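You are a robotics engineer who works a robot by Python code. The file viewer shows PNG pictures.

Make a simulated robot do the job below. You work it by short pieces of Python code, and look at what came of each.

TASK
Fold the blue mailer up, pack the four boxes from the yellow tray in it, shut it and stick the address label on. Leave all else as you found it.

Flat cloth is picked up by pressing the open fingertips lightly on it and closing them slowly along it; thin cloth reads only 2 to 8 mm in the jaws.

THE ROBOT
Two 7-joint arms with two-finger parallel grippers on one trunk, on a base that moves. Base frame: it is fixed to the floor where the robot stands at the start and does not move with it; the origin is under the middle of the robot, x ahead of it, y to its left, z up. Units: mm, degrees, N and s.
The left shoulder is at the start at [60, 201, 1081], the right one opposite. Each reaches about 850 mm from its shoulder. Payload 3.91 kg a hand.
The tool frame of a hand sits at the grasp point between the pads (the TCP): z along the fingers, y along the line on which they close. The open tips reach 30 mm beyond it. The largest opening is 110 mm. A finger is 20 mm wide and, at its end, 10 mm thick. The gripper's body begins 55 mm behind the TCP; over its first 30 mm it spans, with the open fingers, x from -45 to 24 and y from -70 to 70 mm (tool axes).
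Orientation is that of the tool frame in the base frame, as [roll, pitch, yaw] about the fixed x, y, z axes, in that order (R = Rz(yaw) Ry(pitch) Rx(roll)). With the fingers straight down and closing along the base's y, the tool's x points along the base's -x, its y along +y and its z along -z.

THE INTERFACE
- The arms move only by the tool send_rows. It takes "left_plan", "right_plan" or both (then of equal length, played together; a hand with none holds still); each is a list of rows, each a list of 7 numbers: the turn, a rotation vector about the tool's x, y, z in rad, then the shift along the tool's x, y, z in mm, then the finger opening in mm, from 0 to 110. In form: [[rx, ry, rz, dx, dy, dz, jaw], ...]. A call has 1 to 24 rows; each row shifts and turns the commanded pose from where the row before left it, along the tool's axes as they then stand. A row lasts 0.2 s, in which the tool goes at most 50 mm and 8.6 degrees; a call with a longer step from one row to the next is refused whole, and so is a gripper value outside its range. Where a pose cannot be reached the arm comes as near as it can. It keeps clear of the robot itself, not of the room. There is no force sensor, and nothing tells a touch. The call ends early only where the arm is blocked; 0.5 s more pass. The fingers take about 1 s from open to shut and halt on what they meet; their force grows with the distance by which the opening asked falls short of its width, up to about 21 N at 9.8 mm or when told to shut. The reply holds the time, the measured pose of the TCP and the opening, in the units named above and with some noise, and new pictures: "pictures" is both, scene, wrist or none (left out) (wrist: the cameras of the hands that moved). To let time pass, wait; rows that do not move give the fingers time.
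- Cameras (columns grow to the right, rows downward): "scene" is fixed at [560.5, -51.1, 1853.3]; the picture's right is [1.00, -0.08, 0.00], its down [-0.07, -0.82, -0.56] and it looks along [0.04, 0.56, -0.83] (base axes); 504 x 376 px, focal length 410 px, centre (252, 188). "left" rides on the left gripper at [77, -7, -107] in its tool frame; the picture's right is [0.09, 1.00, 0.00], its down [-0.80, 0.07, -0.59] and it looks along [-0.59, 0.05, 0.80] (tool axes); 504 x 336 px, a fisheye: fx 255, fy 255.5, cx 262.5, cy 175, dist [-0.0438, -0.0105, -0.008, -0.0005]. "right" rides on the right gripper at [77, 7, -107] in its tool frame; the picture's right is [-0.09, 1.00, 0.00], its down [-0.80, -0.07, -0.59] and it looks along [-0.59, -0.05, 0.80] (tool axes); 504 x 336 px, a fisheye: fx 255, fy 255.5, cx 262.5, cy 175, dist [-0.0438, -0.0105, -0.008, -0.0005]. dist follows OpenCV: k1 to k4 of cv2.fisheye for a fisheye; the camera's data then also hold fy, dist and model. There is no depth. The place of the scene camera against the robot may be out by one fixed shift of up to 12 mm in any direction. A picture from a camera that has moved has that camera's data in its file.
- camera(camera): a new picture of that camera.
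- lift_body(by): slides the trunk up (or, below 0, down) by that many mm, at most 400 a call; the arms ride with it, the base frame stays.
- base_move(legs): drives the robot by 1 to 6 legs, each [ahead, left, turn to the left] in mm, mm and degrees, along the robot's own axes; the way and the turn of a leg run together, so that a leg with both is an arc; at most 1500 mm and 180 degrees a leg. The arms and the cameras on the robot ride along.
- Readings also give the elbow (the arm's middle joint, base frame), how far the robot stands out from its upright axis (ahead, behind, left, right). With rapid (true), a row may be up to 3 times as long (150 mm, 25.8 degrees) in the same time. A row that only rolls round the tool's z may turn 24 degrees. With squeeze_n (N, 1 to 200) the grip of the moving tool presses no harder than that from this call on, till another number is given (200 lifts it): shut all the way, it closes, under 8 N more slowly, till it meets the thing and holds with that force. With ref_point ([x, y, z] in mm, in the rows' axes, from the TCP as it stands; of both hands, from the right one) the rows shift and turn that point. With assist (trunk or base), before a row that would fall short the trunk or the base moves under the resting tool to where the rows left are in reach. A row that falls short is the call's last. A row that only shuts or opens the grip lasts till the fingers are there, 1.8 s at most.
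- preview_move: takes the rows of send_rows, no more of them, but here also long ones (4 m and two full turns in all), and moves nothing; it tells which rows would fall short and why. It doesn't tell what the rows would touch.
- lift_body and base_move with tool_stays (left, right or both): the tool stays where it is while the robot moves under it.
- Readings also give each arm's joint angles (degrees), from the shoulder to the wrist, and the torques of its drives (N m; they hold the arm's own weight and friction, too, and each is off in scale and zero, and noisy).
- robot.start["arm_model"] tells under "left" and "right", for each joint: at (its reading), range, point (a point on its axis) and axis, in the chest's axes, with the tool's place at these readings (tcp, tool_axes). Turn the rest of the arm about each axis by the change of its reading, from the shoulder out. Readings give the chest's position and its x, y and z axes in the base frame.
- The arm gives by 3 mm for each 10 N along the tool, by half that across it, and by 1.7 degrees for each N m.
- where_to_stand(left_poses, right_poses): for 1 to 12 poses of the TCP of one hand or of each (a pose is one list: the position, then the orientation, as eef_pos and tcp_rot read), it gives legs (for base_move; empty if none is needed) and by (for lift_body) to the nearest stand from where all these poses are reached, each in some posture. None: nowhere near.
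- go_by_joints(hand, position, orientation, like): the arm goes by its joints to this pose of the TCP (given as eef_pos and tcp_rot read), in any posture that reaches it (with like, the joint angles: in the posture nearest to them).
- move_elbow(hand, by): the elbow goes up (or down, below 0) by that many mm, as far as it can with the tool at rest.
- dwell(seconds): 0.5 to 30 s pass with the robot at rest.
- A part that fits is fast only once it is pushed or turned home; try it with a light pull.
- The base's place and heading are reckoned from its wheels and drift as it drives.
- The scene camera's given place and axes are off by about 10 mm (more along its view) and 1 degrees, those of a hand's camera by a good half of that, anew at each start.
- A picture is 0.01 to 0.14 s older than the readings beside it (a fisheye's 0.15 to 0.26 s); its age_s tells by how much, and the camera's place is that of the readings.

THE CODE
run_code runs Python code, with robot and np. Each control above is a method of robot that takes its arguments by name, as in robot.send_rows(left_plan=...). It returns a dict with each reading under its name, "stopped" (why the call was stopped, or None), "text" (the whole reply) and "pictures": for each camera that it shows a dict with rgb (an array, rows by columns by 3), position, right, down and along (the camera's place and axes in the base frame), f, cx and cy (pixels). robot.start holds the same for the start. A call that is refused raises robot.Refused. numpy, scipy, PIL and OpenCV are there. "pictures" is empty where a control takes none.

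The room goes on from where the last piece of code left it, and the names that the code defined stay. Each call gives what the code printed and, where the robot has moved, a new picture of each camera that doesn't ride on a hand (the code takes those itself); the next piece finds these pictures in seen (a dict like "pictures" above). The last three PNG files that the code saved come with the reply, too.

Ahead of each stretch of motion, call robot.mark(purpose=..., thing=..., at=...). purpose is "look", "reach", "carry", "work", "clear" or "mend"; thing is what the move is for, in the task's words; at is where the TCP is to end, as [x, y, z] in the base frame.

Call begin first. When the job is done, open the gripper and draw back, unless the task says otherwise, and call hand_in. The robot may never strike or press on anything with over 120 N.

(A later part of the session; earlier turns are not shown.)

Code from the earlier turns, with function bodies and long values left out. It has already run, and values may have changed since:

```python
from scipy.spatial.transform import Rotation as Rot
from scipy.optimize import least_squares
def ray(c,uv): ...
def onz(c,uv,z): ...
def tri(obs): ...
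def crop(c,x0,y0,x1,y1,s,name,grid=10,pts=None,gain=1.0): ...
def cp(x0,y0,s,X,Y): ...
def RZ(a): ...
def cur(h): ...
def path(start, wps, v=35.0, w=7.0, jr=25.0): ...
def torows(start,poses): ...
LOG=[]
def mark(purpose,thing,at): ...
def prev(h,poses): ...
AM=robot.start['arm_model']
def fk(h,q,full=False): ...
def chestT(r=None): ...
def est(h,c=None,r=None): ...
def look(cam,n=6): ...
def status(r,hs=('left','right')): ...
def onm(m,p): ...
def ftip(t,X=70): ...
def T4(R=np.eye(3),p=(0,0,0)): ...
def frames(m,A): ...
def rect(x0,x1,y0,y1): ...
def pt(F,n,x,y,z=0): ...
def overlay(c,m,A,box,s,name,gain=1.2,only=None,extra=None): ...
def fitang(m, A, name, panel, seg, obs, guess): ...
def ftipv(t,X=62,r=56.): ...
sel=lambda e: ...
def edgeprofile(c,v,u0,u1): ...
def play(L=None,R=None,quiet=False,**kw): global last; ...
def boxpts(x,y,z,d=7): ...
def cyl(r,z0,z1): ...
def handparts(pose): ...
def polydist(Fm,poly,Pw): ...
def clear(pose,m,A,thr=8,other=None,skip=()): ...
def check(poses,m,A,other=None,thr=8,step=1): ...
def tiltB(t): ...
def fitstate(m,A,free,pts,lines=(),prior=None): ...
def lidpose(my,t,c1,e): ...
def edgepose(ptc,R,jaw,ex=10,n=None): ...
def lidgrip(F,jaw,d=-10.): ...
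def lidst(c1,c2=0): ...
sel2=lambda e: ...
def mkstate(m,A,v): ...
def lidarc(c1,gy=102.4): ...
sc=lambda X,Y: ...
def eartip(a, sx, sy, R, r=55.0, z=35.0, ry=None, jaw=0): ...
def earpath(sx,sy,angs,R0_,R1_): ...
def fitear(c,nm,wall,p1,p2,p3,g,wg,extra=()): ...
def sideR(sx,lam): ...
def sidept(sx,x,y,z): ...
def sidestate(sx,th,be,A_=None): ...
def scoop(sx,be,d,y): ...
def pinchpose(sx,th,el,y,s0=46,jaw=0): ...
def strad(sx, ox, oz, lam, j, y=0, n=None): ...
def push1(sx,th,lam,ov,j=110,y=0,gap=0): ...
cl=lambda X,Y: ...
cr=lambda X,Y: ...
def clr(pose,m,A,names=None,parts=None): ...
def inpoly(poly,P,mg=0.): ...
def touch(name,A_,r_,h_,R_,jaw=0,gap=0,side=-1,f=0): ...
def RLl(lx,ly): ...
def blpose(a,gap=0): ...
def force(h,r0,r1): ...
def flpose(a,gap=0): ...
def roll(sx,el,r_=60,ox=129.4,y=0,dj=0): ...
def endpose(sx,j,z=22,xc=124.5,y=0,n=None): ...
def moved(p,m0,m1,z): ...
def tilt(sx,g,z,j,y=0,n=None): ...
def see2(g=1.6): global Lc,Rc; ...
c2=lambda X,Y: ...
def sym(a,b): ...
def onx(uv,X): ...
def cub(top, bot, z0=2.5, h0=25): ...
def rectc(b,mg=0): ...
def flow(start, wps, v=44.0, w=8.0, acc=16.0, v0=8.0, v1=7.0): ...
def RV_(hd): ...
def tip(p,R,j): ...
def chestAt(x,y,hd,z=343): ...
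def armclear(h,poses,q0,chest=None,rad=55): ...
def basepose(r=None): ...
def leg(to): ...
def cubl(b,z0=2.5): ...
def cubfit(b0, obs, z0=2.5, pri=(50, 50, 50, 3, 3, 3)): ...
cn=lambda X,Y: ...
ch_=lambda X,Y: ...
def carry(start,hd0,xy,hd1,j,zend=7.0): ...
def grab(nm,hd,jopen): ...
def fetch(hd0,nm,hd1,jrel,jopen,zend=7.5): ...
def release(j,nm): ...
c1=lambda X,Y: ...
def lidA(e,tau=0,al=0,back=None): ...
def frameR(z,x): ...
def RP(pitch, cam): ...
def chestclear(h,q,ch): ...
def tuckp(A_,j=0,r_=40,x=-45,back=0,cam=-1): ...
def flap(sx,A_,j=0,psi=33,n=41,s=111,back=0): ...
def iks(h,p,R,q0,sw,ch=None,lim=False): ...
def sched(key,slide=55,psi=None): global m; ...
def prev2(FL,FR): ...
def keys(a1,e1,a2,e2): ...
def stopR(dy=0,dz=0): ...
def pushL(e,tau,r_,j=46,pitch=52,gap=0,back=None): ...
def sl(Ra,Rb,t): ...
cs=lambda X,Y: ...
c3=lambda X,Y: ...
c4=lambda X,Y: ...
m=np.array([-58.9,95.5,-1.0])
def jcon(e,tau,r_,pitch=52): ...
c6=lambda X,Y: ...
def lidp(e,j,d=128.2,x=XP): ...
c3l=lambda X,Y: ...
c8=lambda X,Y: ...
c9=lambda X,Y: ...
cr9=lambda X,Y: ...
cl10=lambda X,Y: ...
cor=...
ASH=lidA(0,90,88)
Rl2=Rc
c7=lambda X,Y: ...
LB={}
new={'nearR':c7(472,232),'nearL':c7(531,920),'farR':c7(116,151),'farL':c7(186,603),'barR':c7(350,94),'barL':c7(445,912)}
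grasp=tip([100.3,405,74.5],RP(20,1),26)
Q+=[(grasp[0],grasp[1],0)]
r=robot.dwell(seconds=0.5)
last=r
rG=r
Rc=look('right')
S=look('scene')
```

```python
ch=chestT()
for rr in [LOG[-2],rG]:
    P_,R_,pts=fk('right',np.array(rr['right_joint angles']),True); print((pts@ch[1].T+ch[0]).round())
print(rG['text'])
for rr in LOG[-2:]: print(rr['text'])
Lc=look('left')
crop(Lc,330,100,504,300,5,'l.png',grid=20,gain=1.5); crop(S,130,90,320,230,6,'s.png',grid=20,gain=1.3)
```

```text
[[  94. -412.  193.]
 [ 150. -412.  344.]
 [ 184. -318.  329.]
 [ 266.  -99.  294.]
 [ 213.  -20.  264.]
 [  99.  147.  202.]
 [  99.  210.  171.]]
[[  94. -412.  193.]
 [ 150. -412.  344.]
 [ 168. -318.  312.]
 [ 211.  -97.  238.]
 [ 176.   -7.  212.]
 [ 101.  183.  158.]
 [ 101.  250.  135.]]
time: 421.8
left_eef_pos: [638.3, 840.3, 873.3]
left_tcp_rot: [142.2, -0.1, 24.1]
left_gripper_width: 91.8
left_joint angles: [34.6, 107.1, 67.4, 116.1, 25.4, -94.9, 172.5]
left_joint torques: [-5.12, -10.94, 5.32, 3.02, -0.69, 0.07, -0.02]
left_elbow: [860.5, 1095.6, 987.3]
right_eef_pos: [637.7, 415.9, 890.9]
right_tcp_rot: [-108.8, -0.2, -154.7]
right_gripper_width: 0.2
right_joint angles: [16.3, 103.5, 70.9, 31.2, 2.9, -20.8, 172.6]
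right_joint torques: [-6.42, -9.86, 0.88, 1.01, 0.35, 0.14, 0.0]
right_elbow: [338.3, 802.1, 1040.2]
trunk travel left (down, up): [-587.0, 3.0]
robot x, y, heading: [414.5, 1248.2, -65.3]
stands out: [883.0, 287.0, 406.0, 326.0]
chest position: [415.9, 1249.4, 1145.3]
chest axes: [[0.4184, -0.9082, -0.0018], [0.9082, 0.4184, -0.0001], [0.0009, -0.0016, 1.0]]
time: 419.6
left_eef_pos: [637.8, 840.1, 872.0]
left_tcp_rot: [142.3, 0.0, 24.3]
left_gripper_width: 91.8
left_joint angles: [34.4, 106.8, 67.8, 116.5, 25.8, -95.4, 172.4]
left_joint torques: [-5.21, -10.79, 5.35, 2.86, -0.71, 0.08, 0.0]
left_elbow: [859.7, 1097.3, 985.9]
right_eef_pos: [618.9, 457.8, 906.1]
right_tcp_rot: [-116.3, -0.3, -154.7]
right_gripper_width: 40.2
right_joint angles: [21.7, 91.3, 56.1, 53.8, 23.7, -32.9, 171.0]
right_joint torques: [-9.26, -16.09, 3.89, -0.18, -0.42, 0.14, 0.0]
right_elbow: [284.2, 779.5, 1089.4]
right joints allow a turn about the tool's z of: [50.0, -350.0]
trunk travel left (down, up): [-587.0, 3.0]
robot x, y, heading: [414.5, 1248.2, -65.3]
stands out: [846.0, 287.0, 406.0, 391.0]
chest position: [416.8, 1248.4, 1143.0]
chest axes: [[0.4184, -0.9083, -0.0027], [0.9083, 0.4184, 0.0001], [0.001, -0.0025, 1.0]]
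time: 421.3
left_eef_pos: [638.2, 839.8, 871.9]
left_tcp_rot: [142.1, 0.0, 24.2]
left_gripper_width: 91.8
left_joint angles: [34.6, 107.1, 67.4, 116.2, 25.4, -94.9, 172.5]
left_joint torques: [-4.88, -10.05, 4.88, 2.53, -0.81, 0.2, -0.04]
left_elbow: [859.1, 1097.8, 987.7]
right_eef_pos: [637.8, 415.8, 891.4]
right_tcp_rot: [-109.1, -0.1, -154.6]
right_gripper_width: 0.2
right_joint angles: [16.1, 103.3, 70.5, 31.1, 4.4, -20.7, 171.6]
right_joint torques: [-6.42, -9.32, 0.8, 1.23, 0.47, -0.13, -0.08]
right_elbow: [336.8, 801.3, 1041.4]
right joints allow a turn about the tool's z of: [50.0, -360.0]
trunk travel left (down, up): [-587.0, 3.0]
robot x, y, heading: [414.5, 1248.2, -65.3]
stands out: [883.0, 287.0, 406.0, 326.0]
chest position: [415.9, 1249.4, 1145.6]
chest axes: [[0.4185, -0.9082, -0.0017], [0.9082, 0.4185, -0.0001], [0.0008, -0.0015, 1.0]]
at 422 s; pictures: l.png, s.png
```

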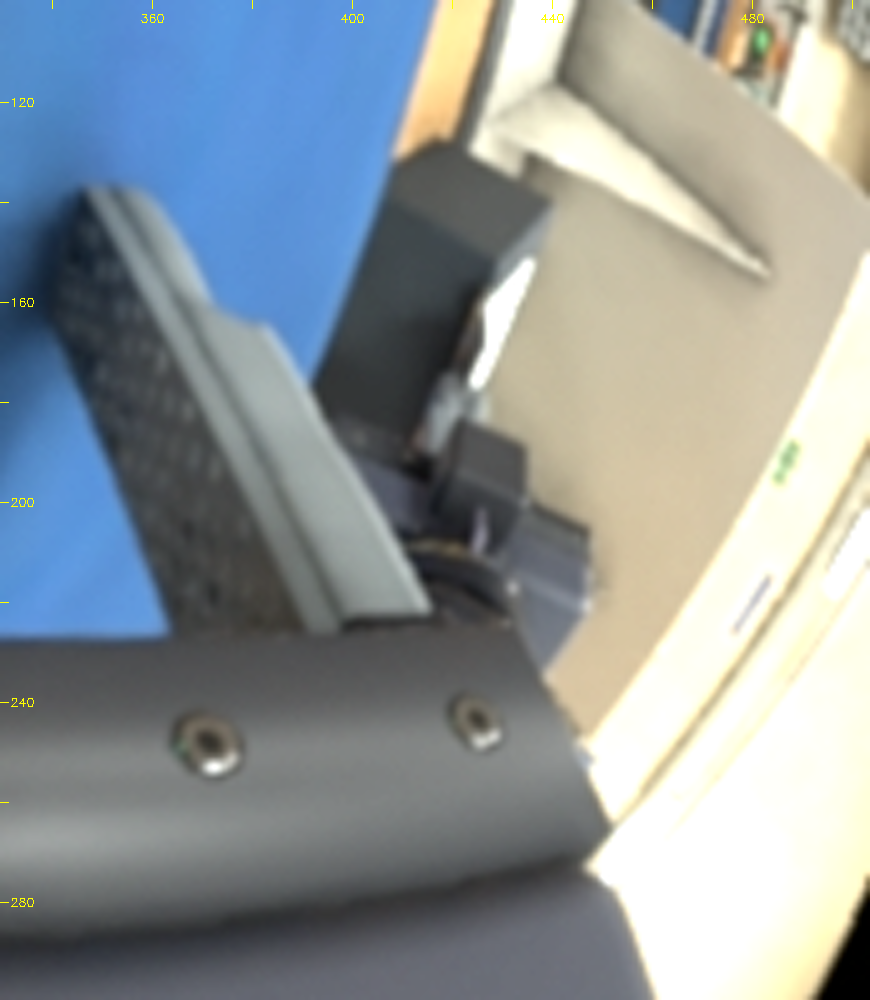

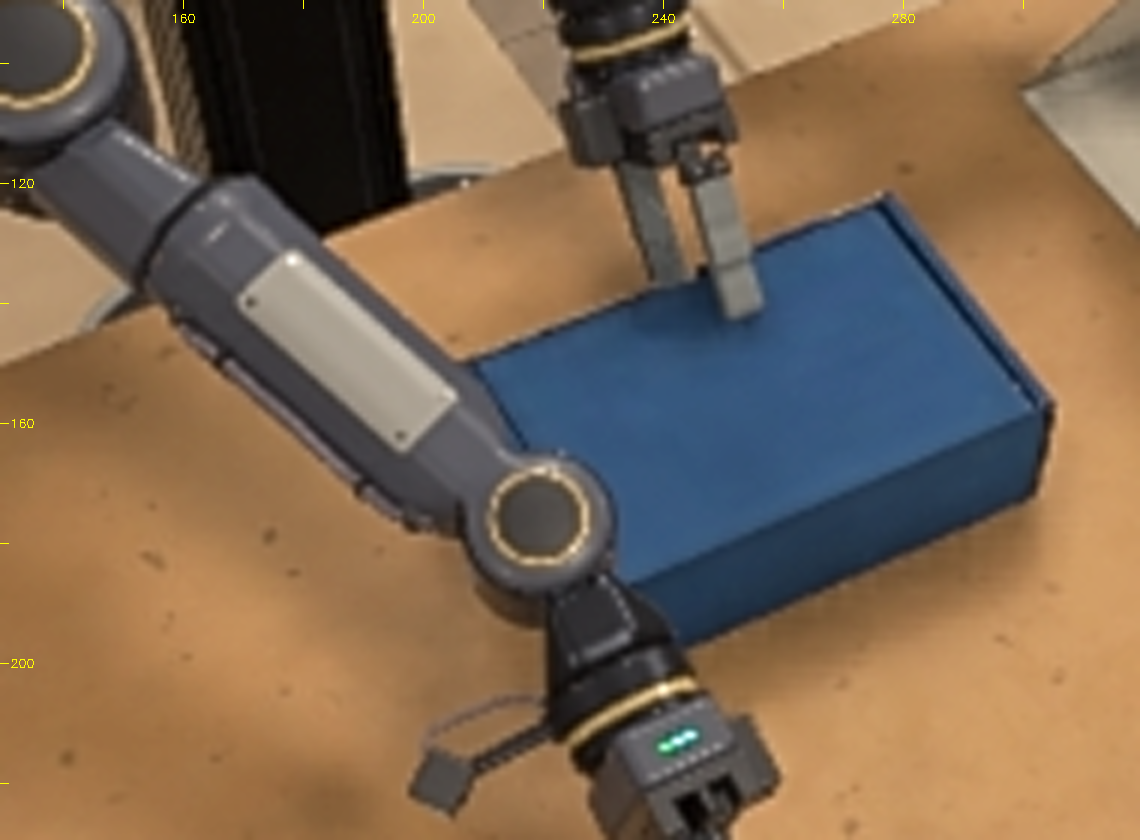

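```python
def linkframes(h,q):
    a=AM[h]; R=np.eye(3); t=np.zeros(3); out=[]
    for i in range(7):
        ax=R@np.array(a['axis'][i]); p=R@np.array(a['point'][i])+t
        Ri=Rot.from_rotvec(ax/np.linalg.norm(ax)*np.radians(q[i]-a['at'][i])).as_matrix(); R=Ri@R; t=Ri@(t-p)+p; out.append((ax,p,R.copy()))
    return out
def regG(h,q):
    L=linkframes(h,q); Y=np.zeros((7,28)); g=np.array([0,0,-9.81])
    for i in range(7):
        for k in range(i,7):
            Y[i,4*k]=L[i][0]@np.cross((L[k][1]-L[i][1])/1000,g)
            for c_ in range(3): Y[i,4*k+1+c_]=L[i][0]@np.cross(L[k][2][:,c_]/10,g)
    return Y
h='right'; Qs=np.array([x[h+'_joint angles'] for x in LOG]); Ts=np.array([x[h+'_joint torques'] for x in LOG]); print(len(Qs))
sg=np.zeros_like(Qs); keep=[]
for i in range(1,len(Qs)):
    d=Qs[i]-Qs[i-1]; sg[i]=np.where(np.abs(d)>1,np.sign(d),sg[i-1])
    if np.abs(d).max()>2: keep.append(i)
Ys=np.array([regG(h,q) for q in Qs]); kk=keep[:-1]; print(len(kk))
def mod(x,I): return (Ys[I]@x[:28])*(1+x[28:35])+x[35:42]+sg[I]*x[42:49]
s_=least_squares(lambda x:np.r_[((mod(x,kk)-Ts[kk])/np.array([1,1,.6,.6,.2,.2,.15])).ravel(),x[:28]*0.02,x[28:35]*20],np.zeros(49),loss='cauchy')
XG=s_.x; print(XG[28:].round(2)); res=Ts-mod(XG,np.arange(len(Qs))); print(np.median(np.abs(res[kk]),axis=0)); print(res[-3:], sg[-1])
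```

```text
122
51
[ 0.  -0.3 -0.3  0.  -0.   0.  -0.  -1.1 -1.6 -0.5  0.6 -0.  -0.1  0.  -0.   0.  -0.   0.1 -0.  -0.  -0. ]
[0.3 0.4 0.2 0.3 0.1 0.1 0. ]
[[ 0.   0.5 -0.2 -0.2  0.   0.1  0.1]
 [ 0.3  0.1 -0.  -0.2  0.3 -0.   0. ]
 [ 3.6  7.9 -1.3 -0.7  1.  -0.3 -0. ]] [-1.  1.  1. -1. -1.  1.  1.]
at 422 s; pictures: none, as the robot has not moved
```

```python
def extfit(h,r,P,upto,res_):
    L=linkframes(h,np.array(r[h+'_joint angles'])); cp_,cR=chestT(); Pl=cR.T@(np.array(P,float)-cp_)
    J=np.array([np.cross(L[i][0],(Pl-L[i][1])/1000) if i<upto else np.zeros(3) for i in range(7)])@cR.T
    w=1/np.array([.5,.6,.35,.35,.15,.15,.08]); f=np.linalg.lstsq(J*w[:,None],-res_*w,rcond=None)[0]; return f.round(1),(J@-f-res_).round(2)
rs=np.array(rG['right_joint torques'])-mod(XG,[len(Qs)-1])[0]; print(rs)
for nm,P,u in [('wrist',(68,165,82),5),('wrist6',(68,175,82),6),('tip',(100,406,80),7),('tiplow',(100,402,70),7),('palm',(100,300,40),7),('forearm',(176,-7,170),4),('upper',(170,-340,270),2)]: print(nm,extfit('right',rG,P,u,rs))
```

```text
[ 3.6  7.3 -1.2 -0.9  0.9  0.   0. ]
wrist (array([-2.2, 12.1,  6.7]), array([-0.9, -1.4, -1. ,  1.3, -1.1, -0. , -0. ]))
wrist6 (array([-1.8, 10.3,  7.6]), array([-0.9, -1.2, -1.1,  1.1, -1.1,  0.1, -0. ]))
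tip (array([ 0.5, -4.5, 11.4]), array([-0.9, -0.1, -0.7, -0.2, -0.1, -0.2, -0. ]))
tiplow (array([ 0.5, -4.5, 11.6]), array([-0.9, -0. , -0.7, -0.1, -0.1, -0.2, -0. ]))
palm (array([ 0.2,  0.5, 11.6]), array([-0.8,  0.1, -0.8,  0.2, -0.4, -0.2, -0. ]))
forearm (array([-2.4, -7. , 23.7]), array([ 0. ,  0. ,  0.1, -0. , -0.9, -0. , -0. ]))
upper (array([ 3.5, 55.1, 54.4]), array([ 0. , -0. ,  1.2,  0.9, -0.9, -0. , -0. ]))
at 422 s; pictures: none, as the robot has not moved
```

```python
def ext(h,r,P):
    q=np.array(r[h+'_joint angles']); rs=np.array(r[h+'_joint torques'])-((regG(h,q)@XG[:28])*(1+XG[28:35])+XG[35:42]); return extfit(h,r,P,7,rs)
g1=tip([100,409,106],RP(20,1),0)
mark('work','address label',g1[0])
Q=path(cur('right'),[tip([100,406,88],RP(20,1),0)+(2,),g1+(3,),g1+(1,)])
r=play(R=Q); print(ext('right',r,(100,409,106)))
Rc=look('right'); S=look('scene'); Lc=look('left')
crop(Rc,130,0,400,240,4,'r.png',grid=20); crop(S,200,200,330,335,6,'s.png',grid=20); crop(Lc,380,120,470,230,8,'l.png',grid=10,gain=1.2)
```

```text
right cmd [100.  380.8 116.3] err [-1.1  1.5 -0.3] rot [-0.  -0.1  0.2] jaw 0.1 q [ 17 102  77  34  11 -24 159] tq [-9.33, -16.73, 2.39, 1.97, -0.26, 0.56, -0.07]
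(array([ 0.4, -8.4,  3.4]), array([-0.3,  0.2, -0.3, -0. , -0.3, -0.1,  0.1]))
at 423 s; pictures: scene, r.png, s.png, l.png
```

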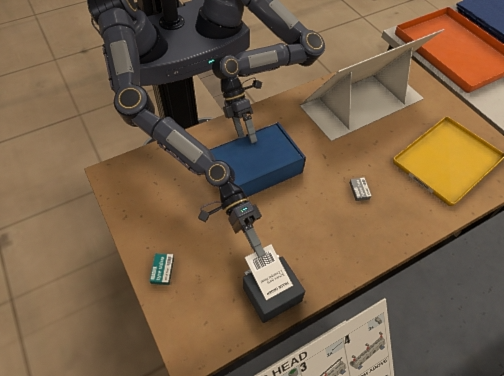

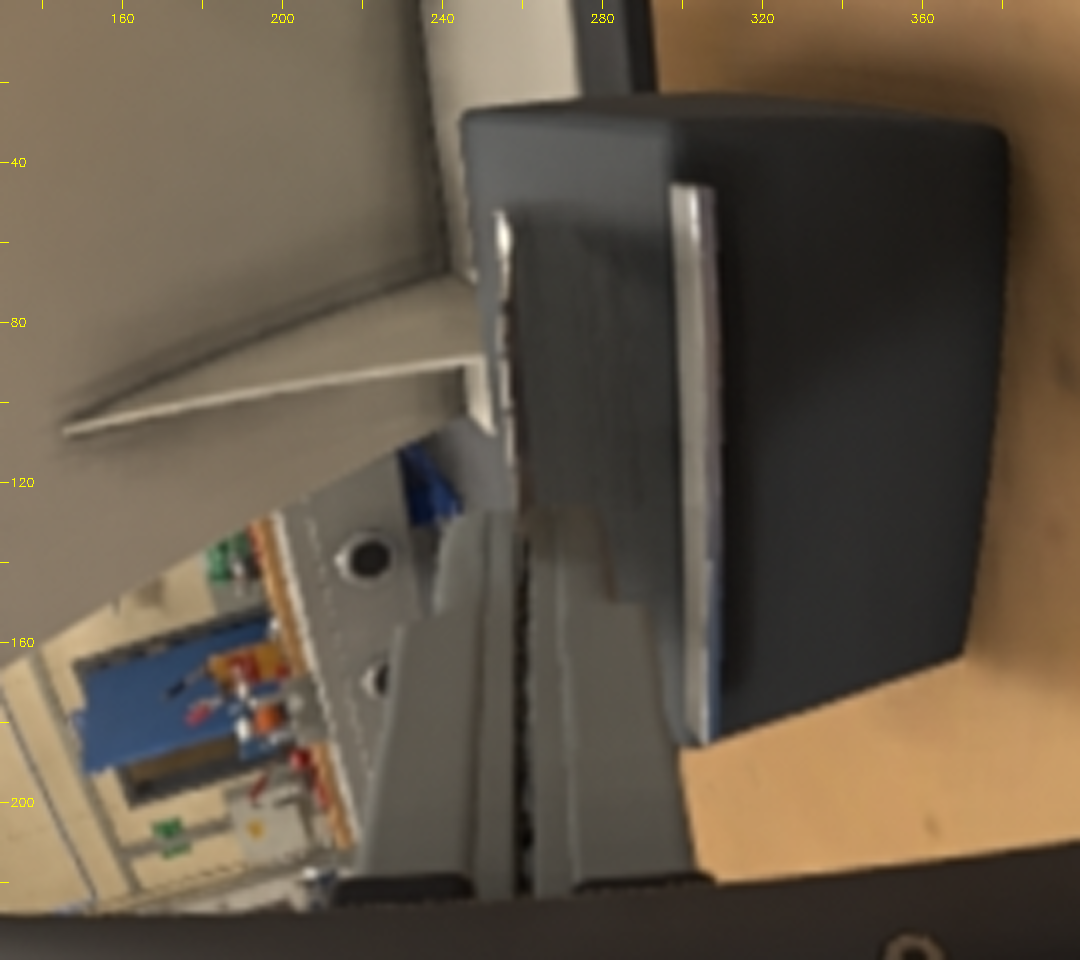

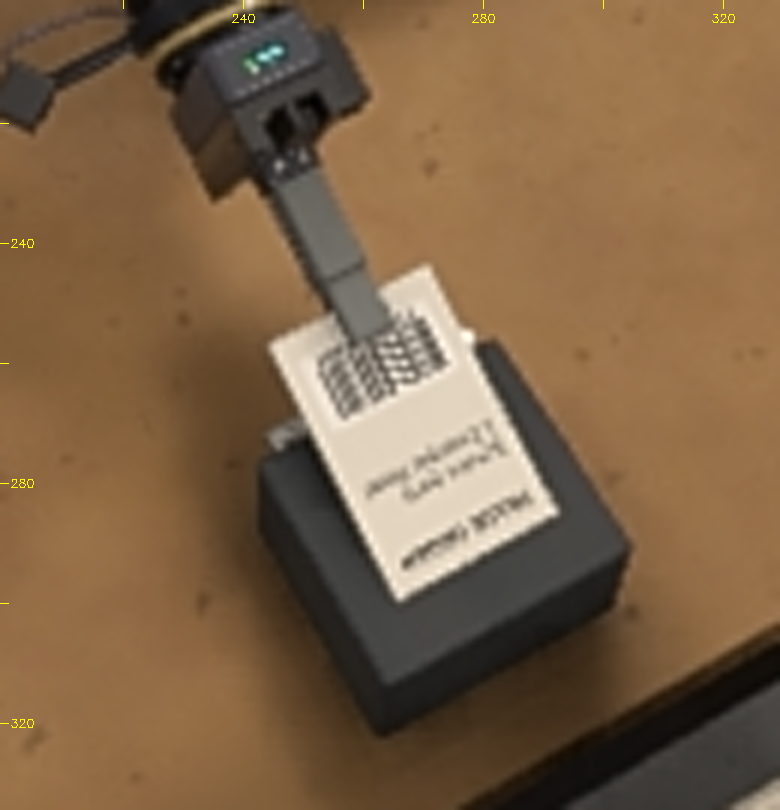

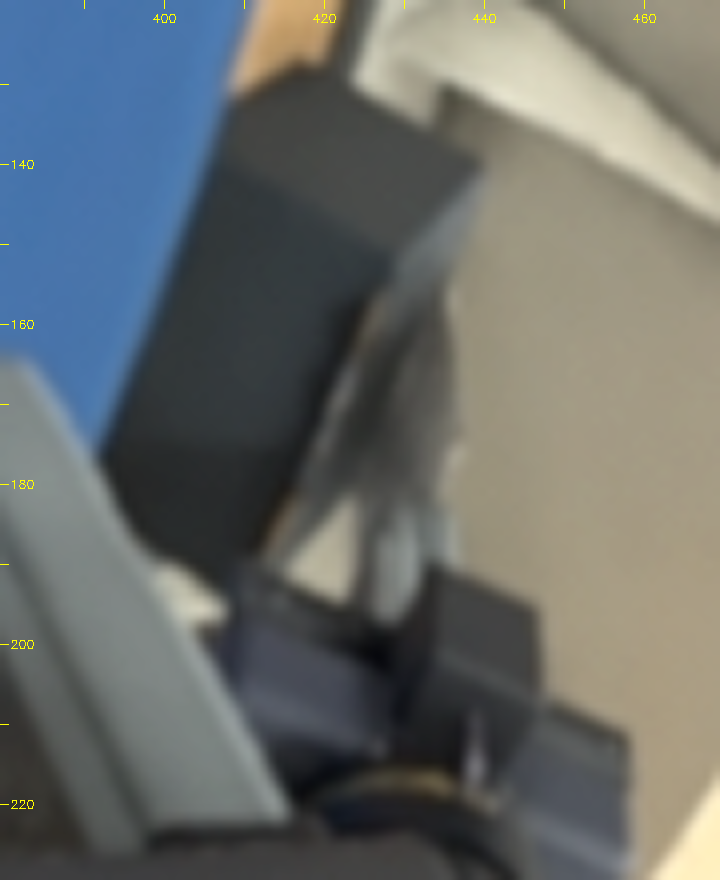

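```python
g2=tip([99,413,145],RP(21,1),0)
mark('work','address label',g2[0])
Q=path(cur('right'),[tip([100,414,125],RP(21,1),0)+(2,),g2+(2,),g2+(1,)])
r=play(R=Q); print(ext('right',r,(100,413,145)))
Rc=look('right'); S=look('scene'); Lc=look('left')
crop(Rc,130,0,400,240,4,'r.png',grid=20); crop(S,200,200,330,335,6,'s.png',grid=20); crop(Lc,380,120,480,230,8,'l.png',grid=10,gain=1.2)
```

```text
right cmd [ 99.  385.  155.8] err [-1.6  1.6 -0.4] rot [ 0.  -0.1  0.1] jaw 0.1 q [ 16  98  76  36  22 -27 152] tq [-10.3, -16.25, 2.79, 1.61, -0.29, 0.58, -0.05]
(array([ 0.7, -6.1,  2.8]), array([ 0.4, -0. , -0.6,  0.2, -0.2,  0.1,  0. ]))
at 424 s; pictures: scene, r.png, s.png, l.png
```

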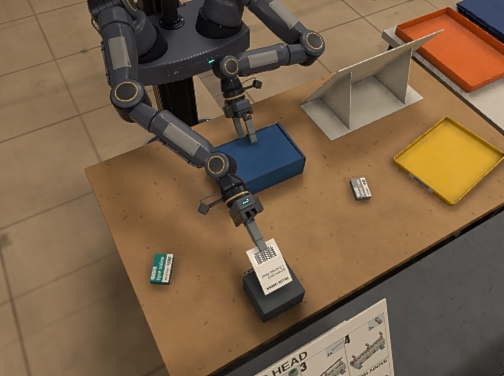

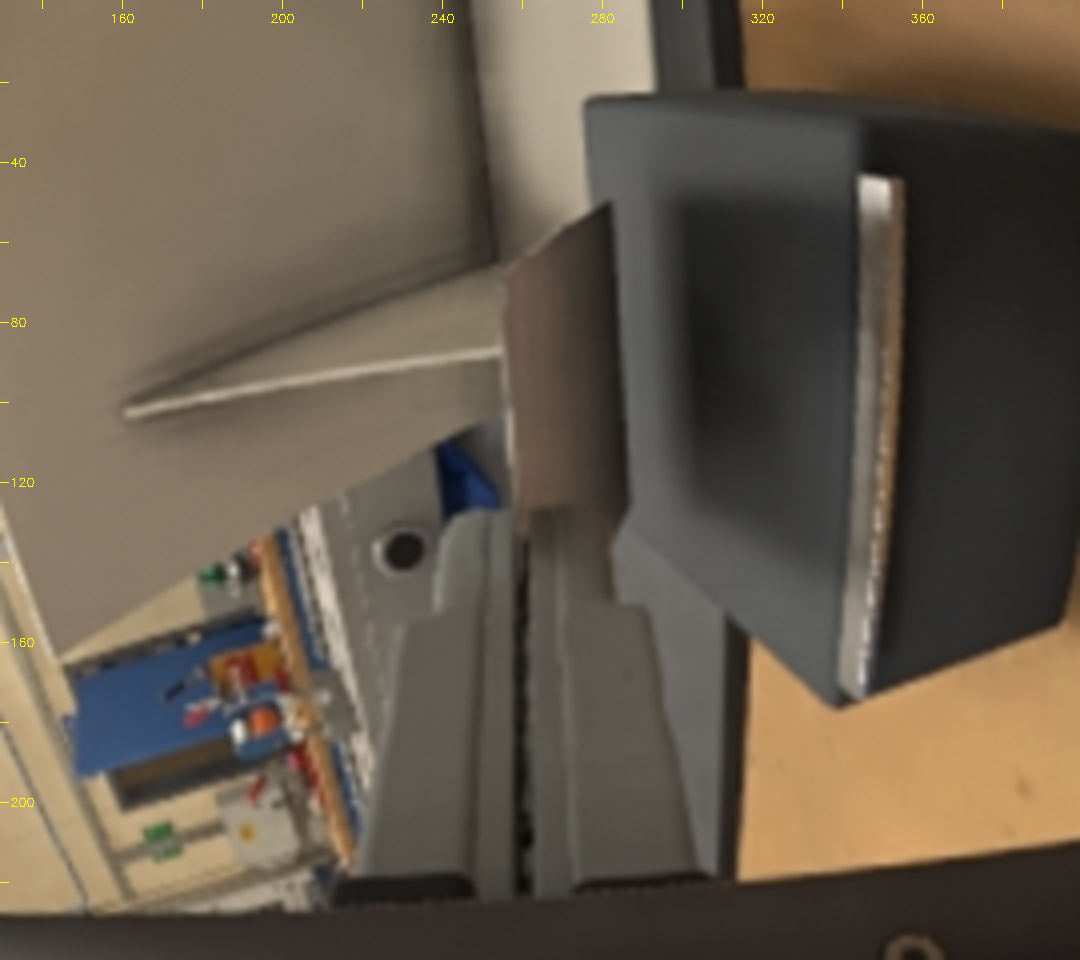

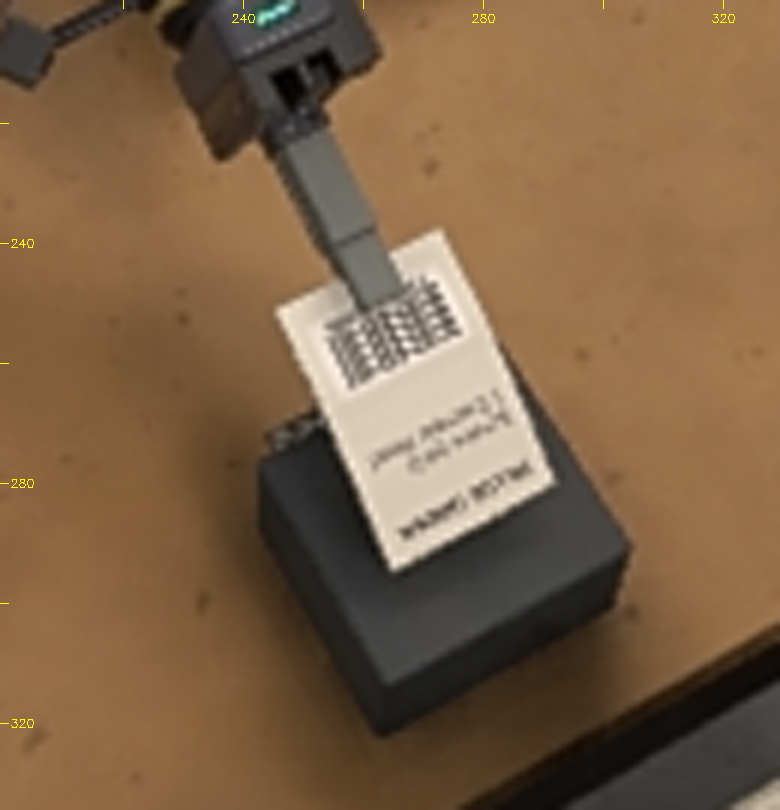

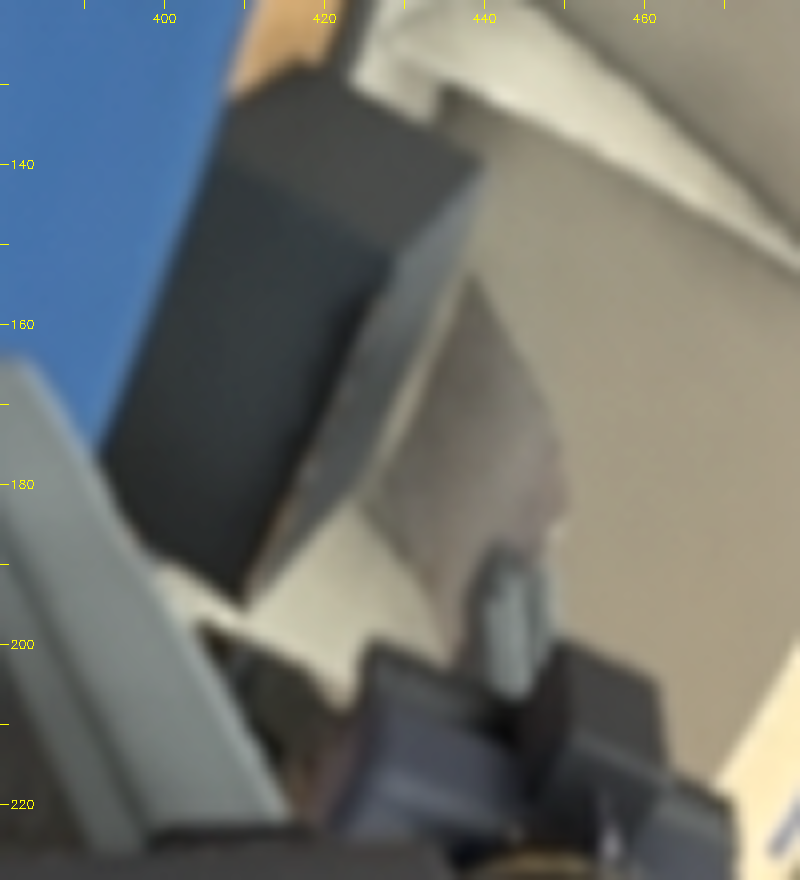

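```python
c4r=lambda X,Y:cp(130,0,4,X,Y); c6s=lambda X,Y:cp(200,200,6,X,Y); c8l=lambda X,Y:cp(380,120,8,X,Y)
pR,RR_=est('right')
for k,o in {'farR':[(Rc,c4r(611,203)),(S,c6s(391,573)),(Lc,c8l(356,500))],'farL':[(Rc,c4r(632,505)),(S,c6s(556,483)),(Lc,c8l(472,272))]}.items():
    P,e_=tri(o); P2=tri([o[0],o[2]])[0]; print(k,P,e_,P2,'tool',RR_.T@(P-pR),RR_.T@(P2-pR))
    # with the known side offset
    d=ray(Rc,o[0][1])[0]; X_=pR[0]+(38.5 if k=='farR' else -38.5); P3=Rc['position']+d*(X_-Rc['position'][0])/d[0]; print('  on X plane',P3,RR_.T@(P3-pR))
crop(S,190,110,320,215,8,'s.png',grid=20,gain=1.5)
overlay(S,m,lidA(-2,90,88),(190,110,320,215),8,'s2.png')
overlay(Lc,m,lidA(-2,90,88),(120,0,460,260),3,'l.png')
```

```text
farR [139.8 487.6  85.3] [7.6892202389878355, 2.6562004584380485, 6.40676378835016] [138.9 490.1  84.7] tool [ 42.5  29.4 119.4] [ 41.6  29.  121.9]
  on X plane [135.9 492.4  90.5] [ 38.6  22.7 122. ]
farL [ 61.8 489.7  86.6] [3.8952915159141988, 3.700996240780382, 4.546458037332206] [ 59.9 496.5  85. ] tool [-35.6  27.2 120.9] [-37.4  26.3 127.9]
  on X plane [ 58.9 497.3  87.3] [-38.4  23.8 127.8]
at 424 s; pictures: s.png, s2.png, l.png
```

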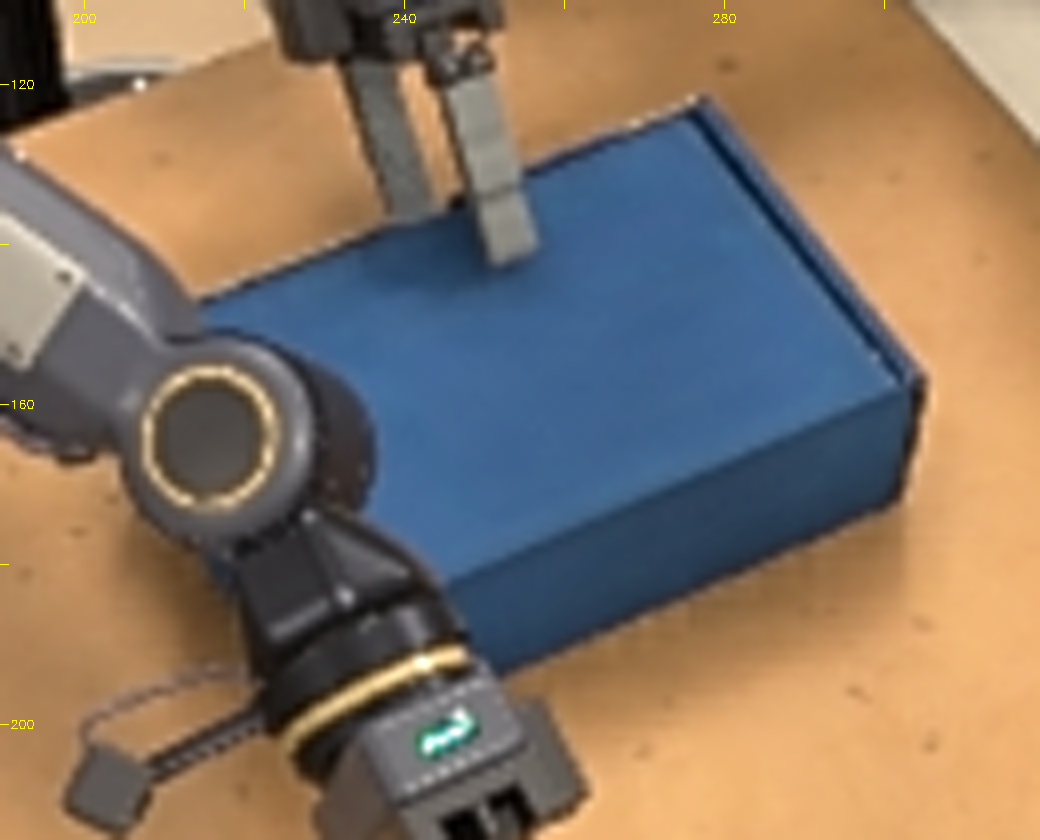

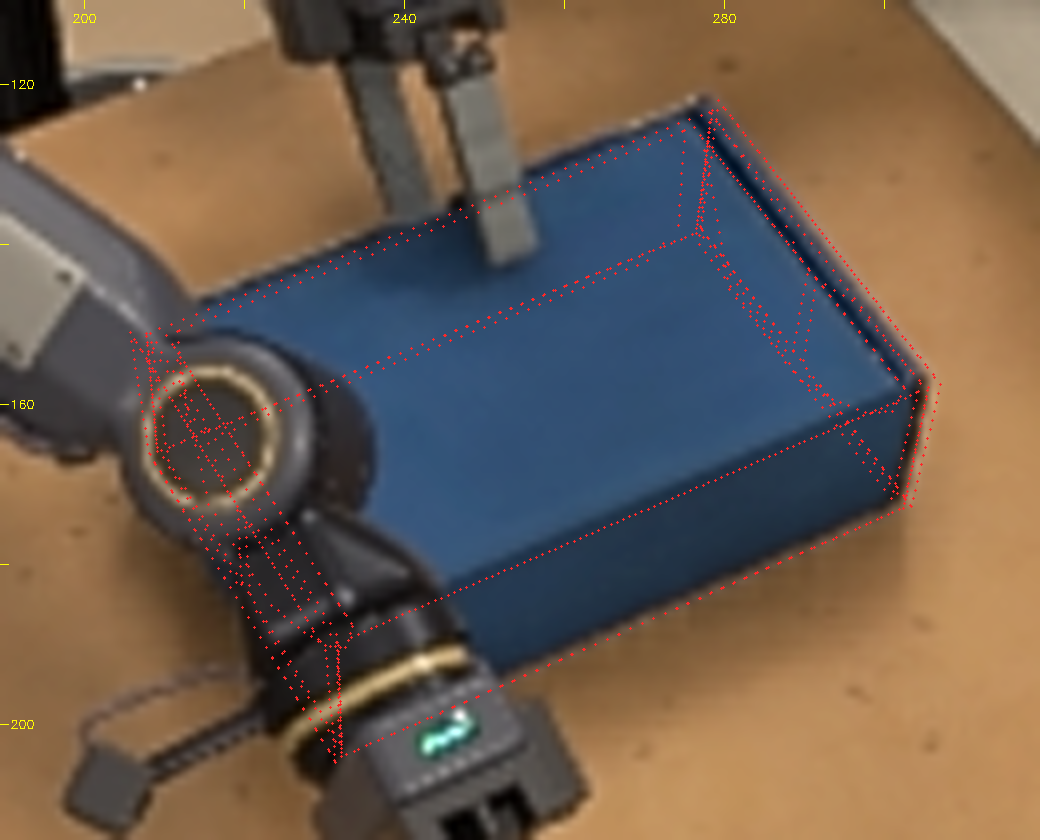

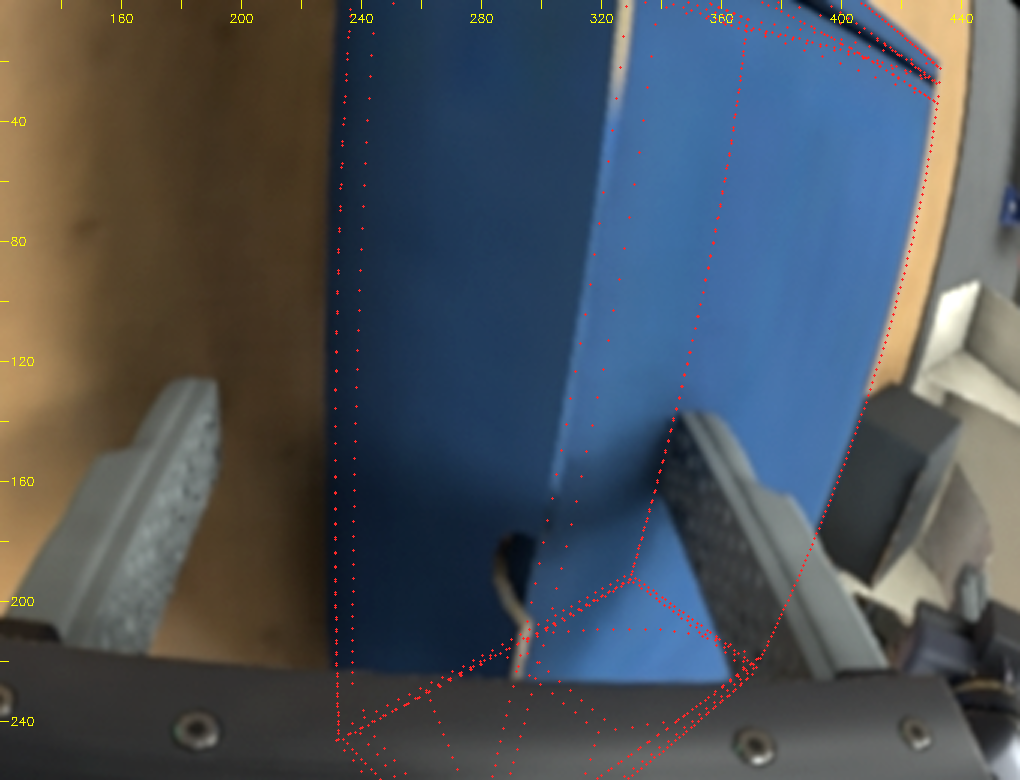

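```python
mL=np.array([-57.7,93.5,-1.0])
def layR(x,y,z,pitch=20,j=0): return tip(onm(mL,[x,y,z]),RZ(mL[2])@RP(pitch,1),j)
for x in (0,20,35):
    Qr=flow(cur('right'),[tip([80,330,185],RP(21,1),0),layR(x,-20,165,21)])
    Qr+=path(Qr[-1],[layR(x,-20,137,21),layR(x,-37,92,20),layR(x,-70,100,20)])
    o,qq=armclear('right',Qr,np.array(last['right_joint angles'])); print(x,[a[1] for a in o],o[-1],qq)
    r_=robot.preview_move(right_plan=torows(cur('right'),Qr)); print(r_['text'])
print(np.array(AM['right']['range']))
R0=cur('left')[1]
for nm,Rt in [('cam -X',frameR([0,0,-1],[-1,0,0])),('cam +Y',frameR([0,0,-1],[0,1,0])),('cam -Y',frameR([0,0,-1],[0,-1,0]))]:
    Ql=flow(cur('left'),[(cur('left')[0]+[0,0,70],R0,80),tip([-150,110,160],Rt,22)]); Ql+=path(Ql[-1],[tip([-40,140,80],Rt,22),tip([-40,40,80],Rt,22)])
    o,qq=armclear('left',Ql,np.array(last['left_joint angles'])); print(nm,[a[:2] for a in o],o[-1],qq); prev('left',Ql)
```

```text
0 [0, 0, 0, 0, 0, 0, 0, 0, 0, 0, 0, 0, 5, 15, 18] (291, 18, [255, -156, 146]) [ 32.6 116.   59.3 118.6 -14.5 -98.5 170. ]
right hand would fall short: row 9, 10, 11, 12, 13, 14, 15 (row 9: the arm would meet the other arm; short by 28.0 mm and 0.0 degrees; the last pose is in reach with the trunk moved by -200.0 mm; with assist the robot looks for a place from which the rows are in reach)
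20 [0, 0, 0, 0, 0, 0, 0, 0, 0, 0, 0, 0, 1, 11, 13] (306, 13, [272, -169, 139]) [ 37.  116.   58.1 120.6 -16.7 -97.2 170. ]
right hand would fall short: row 9, 10, 11, 12, 13, 14, 15 (row 9: the arm would meet the other arm; short by 13.0 mm and 0.0 degrees; the last pose is in reach with the trunk moved by -200.0 mm; with assist the robot looks for a place from which the rows are in reach)
35 [0, 0, 0, 0, 0, 0, 0, 0, 0, 0, 0, 0, 0, 7, 9] (316, 9, [285, -180, 135]) [ 40.3 116.   57.3 122.  -18.3 -96.1 170. ]
right hand would fall short: row 10, 11, 12, 13, 14, 15 (row 10: the arm would meet the other arm; short by 27.0 mm and 0.0 degrees; the last pose is in reach with the trunk moved by -200.0 mm; with assist the robot looks for a place from which the rows are in reach)
[[-129.  129.]
 [ -84.  118.]
 [-147.  147.]
 [   2.  152.]
 [-164.  164.]
 [-115.  115.]
 [-172.  172.]]
cam -X [(90, 0), (89, 0), (87, 0), (87, 0), (88, 0), (87, 0), (80, 0), (71, 0), (67, 0), (70, 0), (76, 0), (86, 0), (100, 0), (87, 0), (79, 0), (74, 0)] (74, 0, [-302, -98, 217]) [  16.3  107.2   93.7   80.4   63.  -108.4  152.2]
left preview: every row is in reach
cam +Y [(90, 0), (89, 0), (89, 0), (94, 0), (99, 0), (103, 0), (107, 0), (110, 0), (108, 0), (104, 0), (99, 0), (93, 0), (86, 0), (82, 0), (80, 0), (79, 0), (77, 0), (80, 0), (89, 0), (101, 0), (91, 0), (85, 0), (83, 0)] (83, 0, [-322, -85, 270]) [ 15.9  97.3  81.1  80.5  75.9 -98.3  66.1]
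left preview: every row is in reach
cam -Y [(90, 0), (89, 0), (84, 0), (77, 3), (76, 17), (76, 30), (76, 44), (75, 57), (74, 69), (73, 81), (71, 91), (70, 101), (71, 108), (99, 110), (92, 111), (89, 113), (107, 107), (123, 102), (143, 101), (168, 97), (175, 110), (184, 125), (193, 142)] (193, 142, [-139, -92, 303]) [ -16.2  102.8  145.     4.    20.9 -111.8  170. ]
left preview: left hand would fall short: row 5, 6, 7, 8, 9, 10, 11, 12, 13, 14, 15, 16, 17, 18, 19, 20 (row 5: joint 6, 7 at its end (1 is at the shoulder); short by 4.0 mm and 4.0 degrees; another posture of the arm reaches the last pose; with assist the robot looks for a place from which the rows are in reach)
at 424 s; pictures: scene
```

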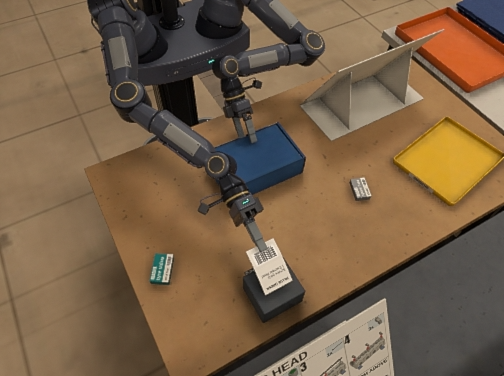

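```python
RPR=RZ(mL[2])@frameR([0,0,-1],[0,1,0])
def prL(x,y,z,j=22,R_=None): return tip(onm(mL,[x,y,z]),RPR if R_ is None else R_,j)
p0,R0,j0=cur('left')
def both(QL,QR):
    n=max(len(QL),len(QR)); return QL+[QL[-1]]*(n-len(QL)),QR+[QR[-1]]*(n-len(QR))
for x,pit in [(0,24),(15,24),(15,28),(0,28)]:
    QL=flow(cur('left'),[(p0+[-3,-2,35],R0,88),(p0+[-45,35,105],sl(R0,RPR,0.4),55),prL(-100,25,150)])
    QR=flow(cur('right'),[tip([85,330,185],RP(22,1),0),layR(x,-22,165,pit)])
    QL,QR=both(QL,QR)
    QR2=path(QR[-1],[layR(x,-22,140,pit),layR(x,-37,92,pit),layR(x,-65,104,pit)])
    a,b=both(QL,QR+QR2); print(x,pit,len(a)); prev2(a,b)
    o,qq=armclear('right',b,np.array(last['right_joint angles'])); print([k[1] for k in o],qq)
```

```text
0 24 19
every row is in reach
[0, 0, 0, 0, 0, 0, 0, 0, 0, 0, 0, 0, 0, 0, 0, 0, 0, 10, 11] [ 31.3 116.   62.8 118.   -9.9 -99.6 170. ]
15 24 19
every row is in reach
[0, 0, 0, 0, 0, 0, 0, 0, 0, 0, 0, 0, 0, 0, 0, 0, 0, 6, 7] [ 34.4 116.   62.  119.6 -11.4 -98.8 170. ]
15 28 19
every row is in reach
[0, 0, 0, 0, 0, 0, 0, 0, 0, 0, 0, 0, 0, 0, 0, 0, 0, 1, 2] [  33.2  116.    64.7  119.4   -6.8 -100.3  170. ]
0 28 19
every row is in reach
[0, 0, 0, 0, 0, 0, 0, 0, 0, 0, 0, 0, 0, 0, 0, 0, 0, 4, 6] [  30.2  116.    65.5  117.7   -5.4 -100.9  170. ]
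at 424 s; pictures: scene
```

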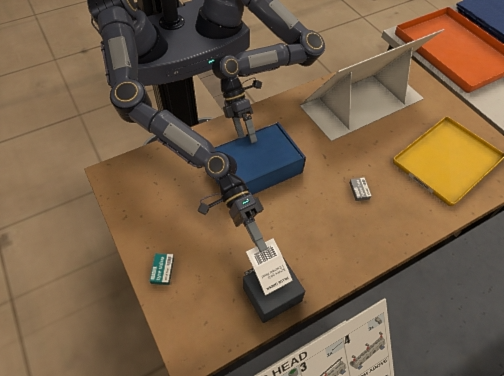

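```python
hovP=prL(-100,25,150)
QL=flow(cur('left'),[(p0+[-3,-2,35],R0,88),(p0+[-45,35,105],sl(R0,RPR,0.4),55),hovP]); check(QL,m,ASH,thr=10)
QL+=[QL[-1]]
mark('reach','address label (pressing hand)',hovP[0])
r=play(L=QL)
S=look('scene'); Lc=look('left'); Rc=look('right')
crop(S,190,90,330,215,8,'s.png',grid=20,gain=1.5)
crop(Lc,0,0,504,336,2,'l.png',grid=20,gain=1.2)
```

```text
left cmd [-157.2  120.2  180. ] err [ 0.6 -0.8 -0.3] rot [ 0.1  0.1 -0. ] jaw 21.9 q [ 21  84  82  69  85 -99  45] tq [-7.22, -17.9, 5.99, 0.83, -0.13, 0.1, 0.06]
at 429 s; pictures: scene, s.png, l.png
```

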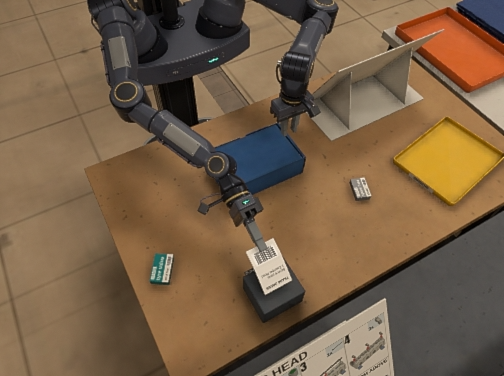

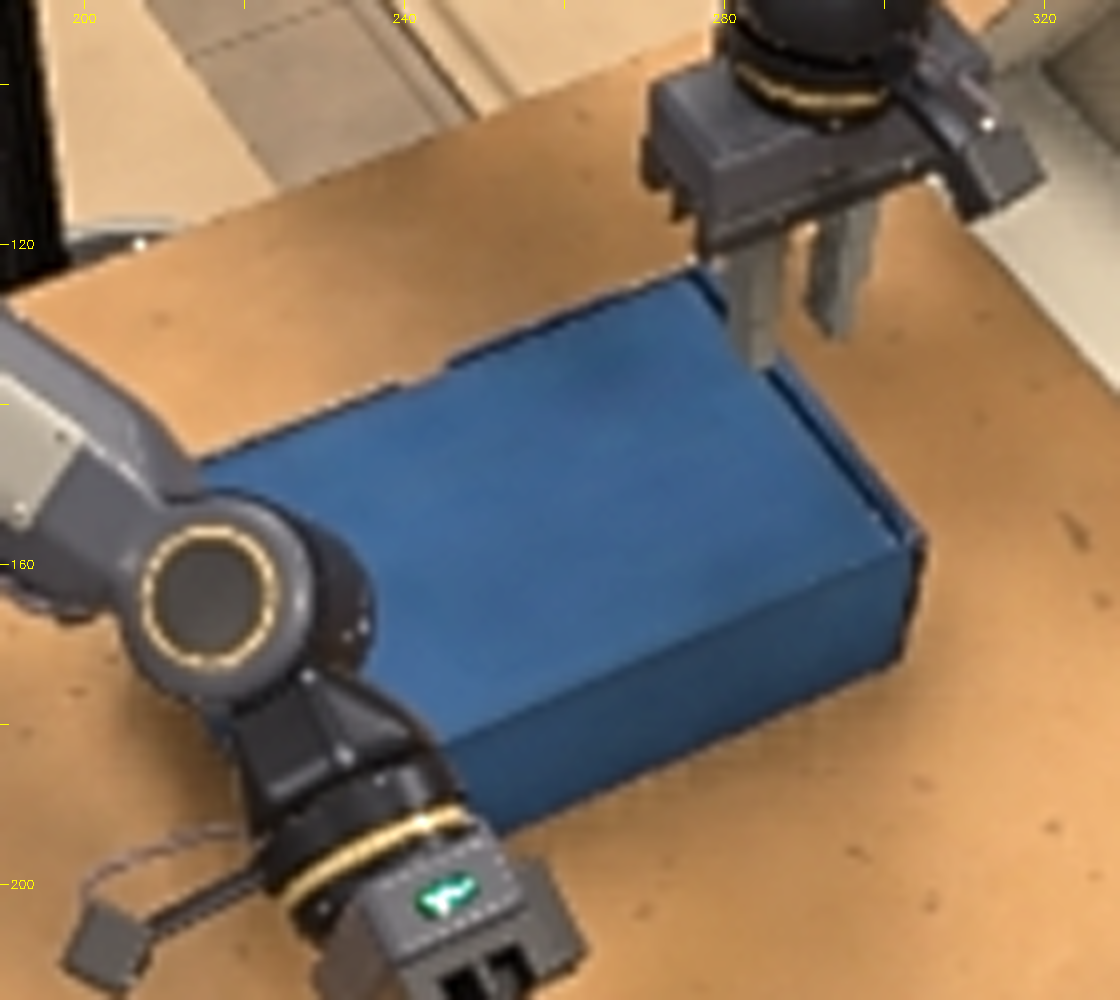

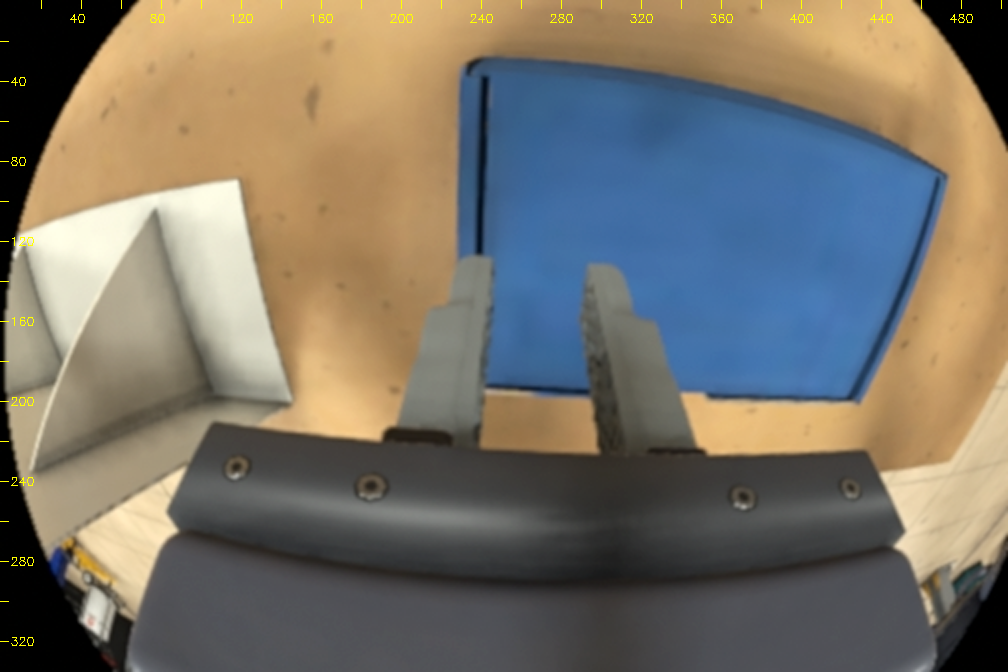

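```python
for nm,p,z in [('backL',(490,74),81.5),('backR',(936,175),81.5),('frontR',(850,396),78),('frontmid',(540,385),78),('backmid',(700,92),81.5)]: print(nm,onz(Lc,cl(*p),z))
XL=3
hovR=layR(XL,-21,160,24)
QR=flow(cur('right'),[tip([88,335,178],RP(22,1),0),tip([10,150,176],RP(23,1),0),hovR],v=40,acc=12); QR+=[QR[-1]]*2
print(len(QR)); check(QR,m,ASH,other=[cur('left')],thr=30)
from scipy.spatial import cKDTree
print([round(cKDTree(np.vstack(list(handparts(cur('left')).values()))).query(np.vstack(list(handparts(q_).values())))[0].min()) for q_ in QR])
prev('right',QR)
```

```text
backL [[-177.7  176.2   81.5]]
backR [[ 53.4 173.3  81.5]]
frontR [[52.8 19.1 78. ]]
frontmid [[-148.7   21.9   78. ]]
backmid [[-94.6 177.7  81.5]]
14
9 ['HAND 28']
[130, 128, 122, 113, 101, 91, 77, 58, 37, 28, 42, 50, 50, 50]
right preview: every row is in reach
at 429 s; pictures: scene
```

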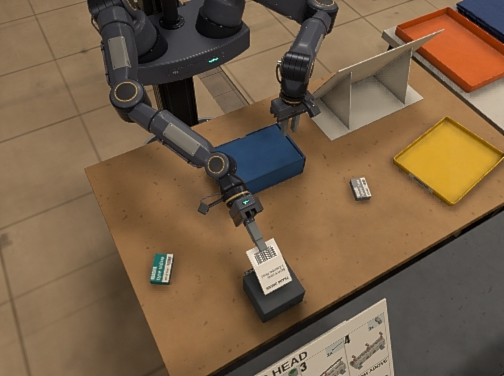

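```python
mL=np.array([-60,95,-1.0]); XL=3
hovR=layR(XL,-20,160,24)
QR=flow(cur('right'),[tip([92,335,178],RP(22,1),0),tip([22,150,176],RP(23,1),0),hovR],v=40,acc=12); QR+=[QR[-1]]*2
print([round(cKDTree(np.vstack(list(handparts(cur('left')).values()))).query(np.vstack(list(handparts(q_).values())))[0].min()) for q_ in QR])
mark('carry','address label',layR(XL,-38,92,24)[0])
r=play(R=QR); status(r,['left'])
S=look('scene'); Lc=look('left'); Rc=look('right')
crop(S,170,70,330,215,7,'s.png',grid=20,gain=1.2)
crop(Lc,200,0,504,240,3,'l.png',grid=20,gain=1.1); crop(Rc,130,0,504,240,3,'r.png',grid=20)
```

```text
[131, 130, 126, 121, 113, 103, 95, 79, 60, 37, 31, 41, 48, 48, 48]
right cmd [-57.8  47.5 172.2] err [-2.   0.8 -1.2] rot [-0.1  0.   0.2] jaw 0.1 q [ 26 111  73 114  -2 -98 169] tq [-6.1, -9.14, 3.9, 3.51, -0.83, 0.37, 0.01]
left cmd [-157.2  120.2  180. ] err [ 0.   0.1 -0.6] rot [ 0.2  0.1 -0.1] jaw 21.9 q [ 21  84  82  68  85 -99  45] tq [-7.11, -17.5, 5.7, 0.44, -0.04, 0.04, 0.01]
at 432 s; pictures: scene, s.png, l.png, r.png
```

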